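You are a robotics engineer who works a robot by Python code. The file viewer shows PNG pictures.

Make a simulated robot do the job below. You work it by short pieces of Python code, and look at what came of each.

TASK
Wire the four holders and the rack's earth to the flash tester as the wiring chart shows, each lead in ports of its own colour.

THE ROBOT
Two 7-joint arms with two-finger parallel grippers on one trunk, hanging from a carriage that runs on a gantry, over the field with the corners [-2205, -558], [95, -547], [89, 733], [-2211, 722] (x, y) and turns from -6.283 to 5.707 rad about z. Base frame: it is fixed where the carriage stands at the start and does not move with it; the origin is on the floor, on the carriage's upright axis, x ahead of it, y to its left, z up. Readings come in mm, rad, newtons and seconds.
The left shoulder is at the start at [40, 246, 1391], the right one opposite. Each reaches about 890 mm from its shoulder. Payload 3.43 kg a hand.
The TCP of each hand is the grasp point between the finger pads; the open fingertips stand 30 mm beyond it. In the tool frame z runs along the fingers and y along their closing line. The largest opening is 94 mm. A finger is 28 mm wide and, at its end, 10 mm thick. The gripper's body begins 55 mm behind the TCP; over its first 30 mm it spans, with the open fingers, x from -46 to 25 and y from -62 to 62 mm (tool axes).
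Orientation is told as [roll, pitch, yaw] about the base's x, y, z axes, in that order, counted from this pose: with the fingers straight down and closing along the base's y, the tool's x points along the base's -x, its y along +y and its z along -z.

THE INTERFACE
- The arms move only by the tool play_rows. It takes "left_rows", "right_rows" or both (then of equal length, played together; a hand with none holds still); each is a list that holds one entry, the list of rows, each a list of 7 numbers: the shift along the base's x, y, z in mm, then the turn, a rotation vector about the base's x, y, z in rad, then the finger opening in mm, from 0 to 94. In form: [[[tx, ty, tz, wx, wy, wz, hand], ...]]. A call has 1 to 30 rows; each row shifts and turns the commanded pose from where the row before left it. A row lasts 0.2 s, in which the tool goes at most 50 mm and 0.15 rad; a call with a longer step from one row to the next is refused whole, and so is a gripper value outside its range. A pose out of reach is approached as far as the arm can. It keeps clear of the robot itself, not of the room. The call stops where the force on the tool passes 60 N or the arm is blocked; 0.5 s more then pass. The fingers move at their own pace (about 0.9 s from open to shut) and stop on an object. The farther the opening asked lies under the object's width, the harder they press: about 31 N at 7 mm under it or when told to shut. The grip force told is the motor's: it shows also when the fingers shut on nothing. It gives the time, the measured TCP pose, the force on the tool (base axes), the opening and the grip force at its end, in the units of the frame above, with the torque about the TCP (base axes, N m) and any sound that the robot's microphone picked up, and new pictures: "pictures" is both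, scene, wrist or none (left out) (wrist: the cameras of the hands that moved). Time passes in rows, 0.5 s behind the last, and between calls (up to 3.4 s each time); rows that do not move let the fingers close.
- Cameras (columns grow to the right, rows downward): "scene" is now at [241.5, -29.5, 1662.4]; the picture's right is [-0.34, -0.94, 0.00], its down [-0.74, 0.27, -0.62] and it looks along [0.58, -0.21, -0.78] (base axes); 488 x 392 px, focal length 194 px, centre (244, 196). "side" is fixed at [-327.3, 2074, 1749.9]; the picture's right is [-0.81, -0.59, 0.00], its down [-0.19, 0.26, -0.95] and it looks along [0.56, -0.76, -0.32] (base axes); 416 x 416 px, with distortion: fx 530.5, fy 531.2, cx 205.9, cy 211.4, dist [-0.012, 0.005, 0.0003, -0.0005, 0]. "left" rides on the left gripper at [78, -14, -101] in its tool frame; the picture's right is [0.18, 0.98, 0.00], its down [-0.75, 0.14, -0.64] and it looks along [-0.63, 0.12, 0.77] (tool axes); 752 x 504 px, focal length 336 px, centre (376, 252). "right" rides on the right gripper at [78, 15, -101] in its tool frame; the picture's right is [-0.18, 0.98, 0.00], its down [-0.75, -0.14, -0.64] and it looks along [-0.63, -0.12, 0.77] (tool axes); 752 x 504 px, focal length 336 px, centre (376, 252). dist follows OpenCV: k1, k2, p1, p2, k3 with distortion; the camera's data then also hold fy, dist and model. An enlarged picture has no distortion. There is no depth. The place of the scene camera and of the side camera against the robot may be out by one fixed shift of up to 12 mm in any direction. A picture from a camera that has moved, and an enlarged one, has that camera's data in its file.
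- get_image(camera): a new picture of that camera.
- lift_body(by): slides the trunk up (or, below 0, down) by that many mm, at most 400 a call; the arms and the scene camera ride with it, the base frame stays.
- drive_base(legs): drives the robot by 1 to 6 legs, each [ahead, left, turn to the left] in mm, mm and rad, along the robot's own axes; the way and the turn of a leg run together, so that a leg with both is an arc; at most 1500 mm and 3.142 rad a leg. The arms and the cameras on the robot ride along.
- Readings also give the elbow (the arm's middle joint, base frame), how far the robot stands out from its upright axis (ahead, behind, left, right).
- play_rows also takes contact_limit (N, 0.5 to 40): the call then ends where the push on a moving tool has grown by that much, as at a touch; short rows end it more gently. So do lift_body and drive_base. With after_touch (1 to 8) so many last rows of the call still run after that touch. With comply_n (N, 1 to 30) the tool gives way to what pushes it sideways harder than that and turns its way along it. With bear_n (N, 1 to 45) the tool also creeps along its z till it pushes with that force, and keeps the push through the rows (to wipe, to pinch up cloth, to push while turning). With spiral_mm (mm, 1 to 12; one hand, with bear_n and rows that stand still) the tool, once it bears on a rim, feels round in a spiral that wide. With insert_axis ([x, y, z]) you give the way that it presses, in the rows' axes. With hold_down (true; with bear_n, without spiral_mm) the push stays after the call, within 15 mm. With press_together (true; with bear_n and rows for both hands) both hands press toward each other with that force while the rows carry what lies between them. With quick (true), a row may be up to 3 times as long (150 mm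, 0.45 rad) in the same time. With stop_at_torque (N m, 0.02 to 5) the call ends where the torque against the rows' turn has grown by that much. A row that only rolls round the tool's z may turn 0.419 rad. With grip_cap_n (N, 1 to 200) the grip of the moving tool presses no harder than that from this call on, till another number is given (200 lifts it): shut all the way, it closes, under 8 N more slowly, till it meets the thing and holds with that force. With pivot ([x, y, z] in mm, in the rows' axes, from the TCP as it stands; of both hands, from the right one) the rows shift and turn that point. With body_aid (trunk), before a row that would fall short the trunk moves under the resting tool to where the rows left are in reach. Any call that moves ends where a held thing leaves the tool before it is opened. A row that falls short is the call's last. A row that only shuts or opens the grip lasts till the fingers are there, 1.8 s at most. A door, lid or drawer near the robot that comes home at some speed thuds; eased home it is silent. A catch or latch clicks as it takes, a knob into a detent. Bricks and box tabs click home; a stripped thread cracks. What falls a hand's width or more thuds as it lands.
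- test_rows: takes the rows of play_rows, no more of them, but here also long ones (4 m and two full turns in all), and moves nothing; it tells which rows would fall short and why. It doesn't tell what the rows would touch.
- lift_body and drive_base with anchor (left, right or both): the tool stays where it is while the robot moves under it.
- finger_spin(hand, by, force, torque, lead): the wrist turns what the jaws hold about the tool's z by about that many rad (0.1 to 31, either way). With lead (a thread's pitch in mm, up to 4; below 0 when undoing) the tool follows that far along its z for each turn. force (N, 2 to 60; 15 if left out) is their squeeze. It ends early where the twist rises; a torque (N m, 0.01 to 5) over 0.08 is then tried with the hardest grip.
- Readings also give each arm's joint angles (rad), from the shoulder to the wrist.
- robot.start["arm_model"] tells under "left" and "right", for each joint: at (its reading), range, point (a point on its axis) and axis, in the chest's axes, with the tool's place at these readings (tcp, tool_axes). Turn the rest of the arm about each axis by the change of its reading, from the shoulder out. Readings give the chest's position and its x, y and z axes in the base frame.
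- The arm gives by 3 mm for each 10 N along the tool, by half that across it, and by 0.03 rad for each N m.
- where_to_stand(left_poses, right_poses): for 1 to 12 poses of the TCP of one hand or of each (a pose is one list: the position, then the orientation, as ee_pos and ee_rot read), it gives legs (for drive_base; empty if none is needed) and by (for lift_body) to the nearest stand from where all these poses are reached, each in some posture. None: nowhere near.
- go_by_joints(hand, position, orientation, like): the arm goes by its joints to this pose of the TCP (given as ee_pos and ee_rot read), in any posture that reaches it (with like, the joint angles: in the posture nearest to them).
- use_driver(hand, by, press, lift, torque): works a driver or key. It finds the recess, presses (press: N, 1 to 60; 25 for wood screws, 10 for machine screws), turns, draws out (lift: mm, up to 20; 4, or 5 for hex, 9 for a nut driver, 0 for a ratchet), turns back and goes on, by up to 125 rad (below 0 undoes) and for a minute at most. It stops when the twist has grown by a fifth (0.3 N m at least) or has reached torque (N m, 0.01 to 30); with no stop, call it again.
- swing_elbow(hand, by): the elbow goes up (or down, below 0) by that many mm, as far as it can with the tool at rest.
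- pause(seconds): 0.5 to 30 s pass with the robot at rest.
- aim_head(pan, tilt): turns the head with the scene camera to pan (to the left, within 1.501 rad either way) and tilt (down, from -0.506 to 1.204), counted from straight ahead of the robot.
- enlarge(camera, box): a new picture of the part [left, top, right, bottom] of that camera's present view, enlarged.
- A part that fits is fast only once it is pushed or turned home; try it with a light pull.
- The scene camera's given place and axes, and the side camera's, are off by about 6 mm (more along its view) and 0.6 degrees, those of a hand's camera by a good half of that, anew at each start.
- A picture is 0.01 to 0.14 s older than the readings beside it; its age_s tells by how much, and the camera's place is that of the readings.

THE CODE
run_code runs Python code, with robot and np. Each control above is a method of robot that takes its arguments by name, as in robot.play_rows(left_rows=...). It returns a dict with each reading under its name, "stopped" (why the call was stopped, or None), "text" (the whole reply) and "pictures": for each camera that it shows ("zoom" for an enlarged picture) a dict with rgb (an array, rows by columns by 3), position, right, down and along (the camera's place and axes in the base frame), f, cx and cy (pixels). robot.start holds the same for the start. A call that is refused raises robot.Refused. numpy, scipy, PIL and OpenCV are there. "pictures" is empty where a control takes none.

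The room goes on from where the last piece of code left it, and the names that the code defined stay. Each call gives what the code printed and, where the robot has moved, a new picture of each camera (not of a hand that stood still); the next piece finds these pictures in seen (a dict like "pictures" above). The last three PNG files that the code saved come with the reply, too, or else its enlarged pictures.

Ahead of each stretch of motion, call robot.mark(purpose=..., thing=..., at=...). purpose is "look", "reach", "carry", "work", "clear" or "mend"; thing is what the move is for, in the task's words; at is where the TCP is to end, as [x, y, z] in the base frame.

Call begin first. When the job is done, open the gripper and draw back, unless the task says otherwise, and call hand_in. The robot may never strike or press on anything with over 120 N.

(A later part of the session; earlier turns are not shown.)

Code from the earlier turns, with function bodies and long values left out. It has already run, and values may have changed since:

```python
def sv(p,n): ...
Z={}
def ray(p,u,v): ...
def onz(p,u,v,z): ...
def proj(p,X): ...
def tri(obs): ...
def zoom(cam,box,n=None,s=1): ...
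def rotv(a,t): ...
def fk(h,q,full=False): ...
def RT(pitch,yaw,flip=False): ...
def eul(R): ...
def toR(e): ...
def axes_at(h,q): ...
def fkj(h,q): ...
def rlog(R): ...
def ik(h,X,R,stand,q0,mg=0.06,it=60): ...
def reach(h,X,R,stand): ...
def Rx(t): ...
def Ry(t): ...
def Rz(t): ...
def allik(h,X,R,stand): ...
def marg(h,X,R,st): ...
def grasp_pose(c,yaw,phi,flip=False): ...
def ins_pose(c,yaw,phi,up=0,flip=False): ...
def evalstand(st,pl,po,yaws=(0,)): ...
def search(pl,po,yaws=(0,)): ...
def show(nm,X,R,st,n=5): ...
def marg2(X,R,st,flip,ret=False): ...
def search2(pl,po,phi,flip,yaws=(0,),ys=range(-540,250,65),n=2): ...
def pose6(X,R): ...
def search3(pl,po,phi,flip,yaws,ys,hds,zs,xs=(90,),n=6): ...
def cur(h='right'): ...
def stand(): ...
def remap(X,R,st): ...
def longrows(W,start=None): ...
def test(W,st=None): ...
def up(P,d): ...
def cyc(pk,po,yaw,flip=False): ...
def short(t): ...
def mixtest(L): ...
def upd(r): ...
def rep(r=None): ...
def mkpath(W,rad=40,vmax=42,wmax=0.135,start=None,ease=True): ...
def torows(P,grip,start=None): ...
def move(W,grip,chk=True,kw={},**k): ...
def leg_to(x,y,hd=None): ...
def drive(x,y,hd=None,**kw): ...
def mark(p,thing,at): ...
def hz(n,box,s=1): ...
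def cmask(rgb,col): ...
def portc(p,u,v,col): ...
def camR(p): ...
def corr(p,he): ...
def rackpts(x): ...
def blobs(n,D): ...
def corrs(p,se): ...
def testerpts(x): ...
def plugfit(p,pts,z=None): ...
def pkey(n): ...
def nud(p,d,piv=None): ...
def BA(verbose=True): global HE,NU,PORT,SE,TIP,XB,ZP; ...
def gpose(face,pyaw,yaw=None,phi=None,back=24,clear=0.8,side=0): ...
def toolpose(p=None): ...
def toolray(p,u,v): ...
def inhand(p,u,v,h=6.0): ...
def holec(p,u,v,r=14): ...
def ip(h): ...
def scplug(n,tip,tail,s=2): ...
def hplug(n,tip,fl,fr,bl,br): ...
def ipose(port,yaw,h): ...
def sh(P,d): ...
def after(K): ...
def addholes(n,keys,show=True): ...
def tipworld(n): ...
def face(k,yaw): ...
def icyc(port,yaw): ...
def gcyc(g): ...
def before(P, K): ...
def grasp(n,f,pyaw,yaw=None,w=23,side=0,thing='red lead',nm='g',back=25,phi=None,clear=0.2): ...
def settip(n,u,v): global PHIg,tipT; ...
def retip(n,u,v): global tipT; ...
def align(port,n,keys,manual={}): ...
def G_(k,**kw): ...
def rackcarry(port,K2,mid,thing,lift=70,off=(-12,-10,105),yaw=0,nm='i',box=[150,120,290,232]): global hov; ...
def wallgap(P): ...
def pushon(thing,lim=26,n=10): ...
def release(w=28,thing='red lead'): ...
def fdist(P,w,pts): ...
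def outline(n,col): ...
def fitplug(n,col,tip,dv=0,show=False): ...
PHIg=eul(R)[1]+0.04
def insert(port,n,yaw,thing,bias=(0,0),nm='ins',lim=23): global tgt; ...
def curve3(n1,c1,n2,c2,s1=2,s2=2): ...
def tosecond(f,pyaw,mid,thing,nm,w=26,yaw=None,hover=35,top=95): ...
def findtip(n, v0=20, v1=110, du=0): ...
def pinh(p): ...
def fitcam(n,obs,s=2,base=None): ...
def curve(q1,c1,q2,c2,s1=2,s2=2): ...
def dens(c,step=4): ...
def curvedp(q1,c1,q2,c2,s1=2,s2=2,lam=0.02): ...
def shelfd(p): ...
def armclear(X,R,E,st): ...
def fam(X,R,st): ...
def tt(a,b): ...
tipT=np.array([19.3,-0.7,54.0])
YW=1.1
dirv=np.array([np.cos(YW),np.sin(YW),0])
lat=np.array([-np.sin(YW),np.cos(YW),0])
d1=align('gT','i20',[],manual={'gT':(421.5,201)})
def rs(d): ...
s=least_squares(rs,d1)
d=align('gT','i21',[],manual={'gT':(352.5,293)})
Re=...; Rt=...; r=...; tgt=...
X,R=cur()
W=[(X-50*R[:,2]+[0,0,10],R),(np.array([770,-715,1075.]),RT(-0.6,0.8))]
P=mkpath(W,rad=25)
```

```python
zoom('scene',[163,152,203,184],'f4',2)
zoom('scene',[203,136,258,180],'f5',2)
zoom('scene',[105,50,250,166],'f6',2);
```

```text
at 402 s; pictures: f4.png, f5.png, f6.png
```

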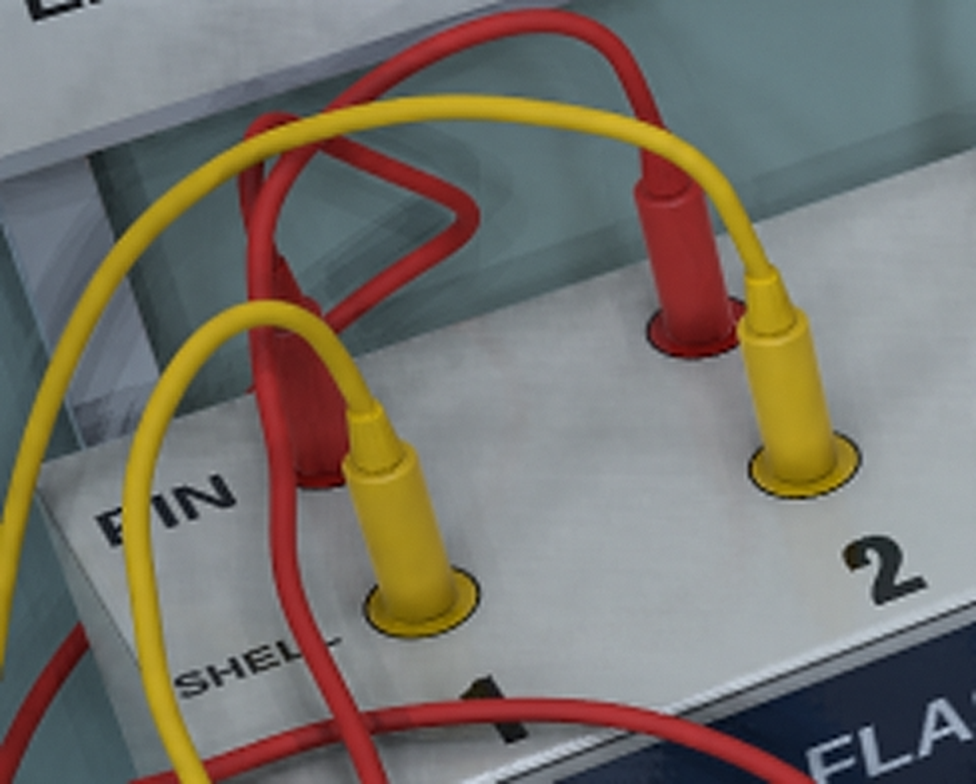

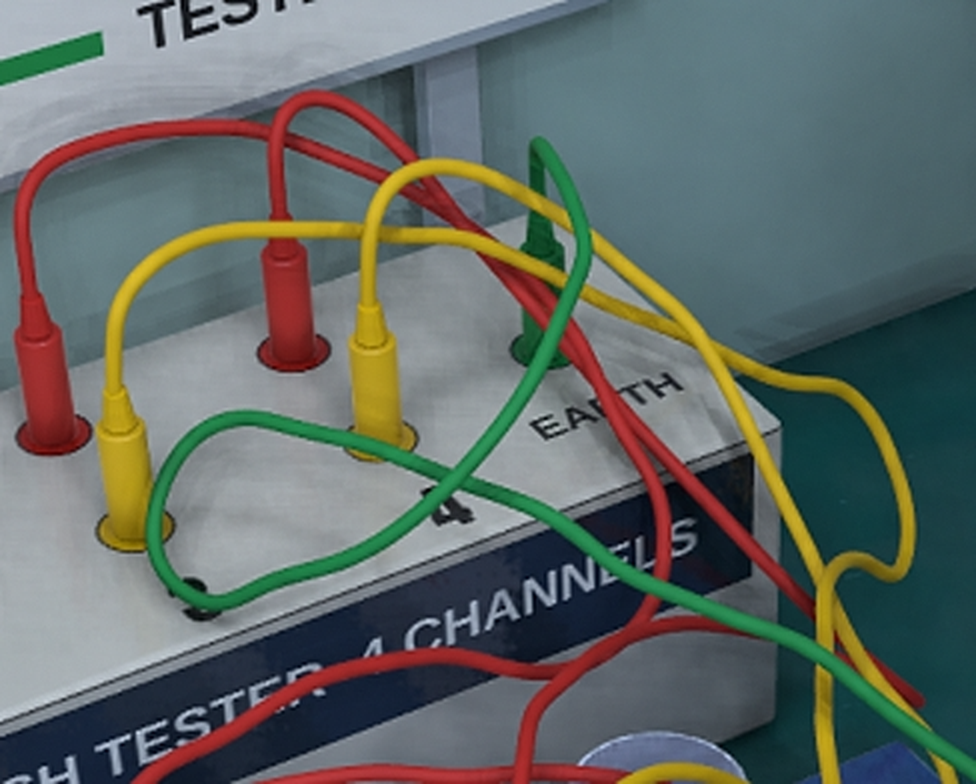

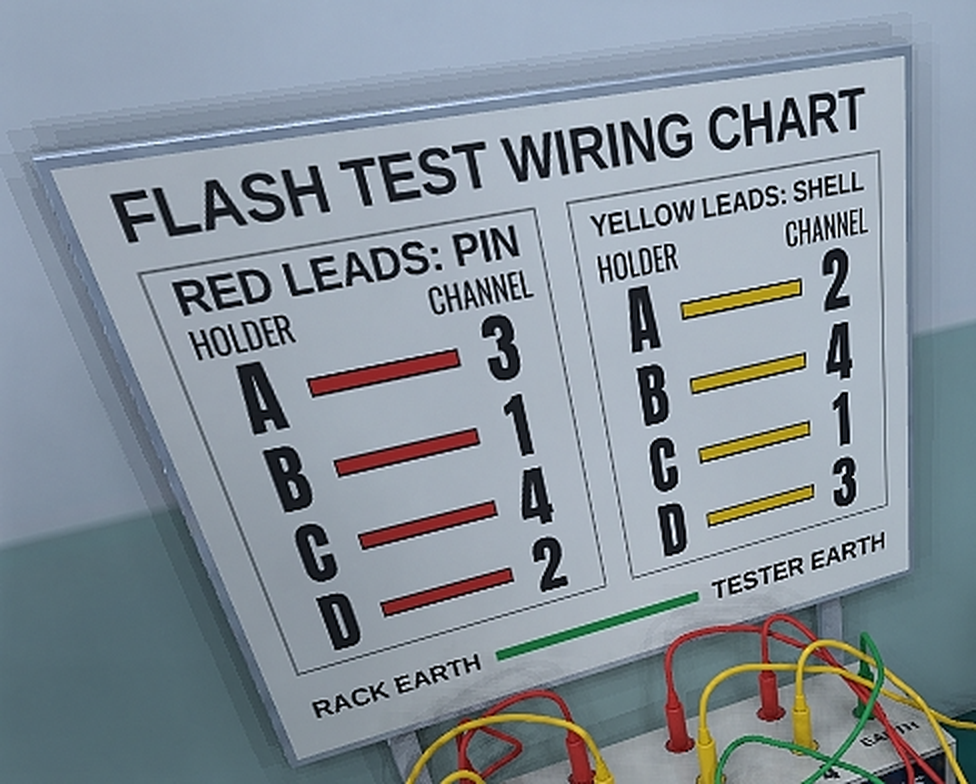

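Request:
hand_in()

```text
Handed in.
```

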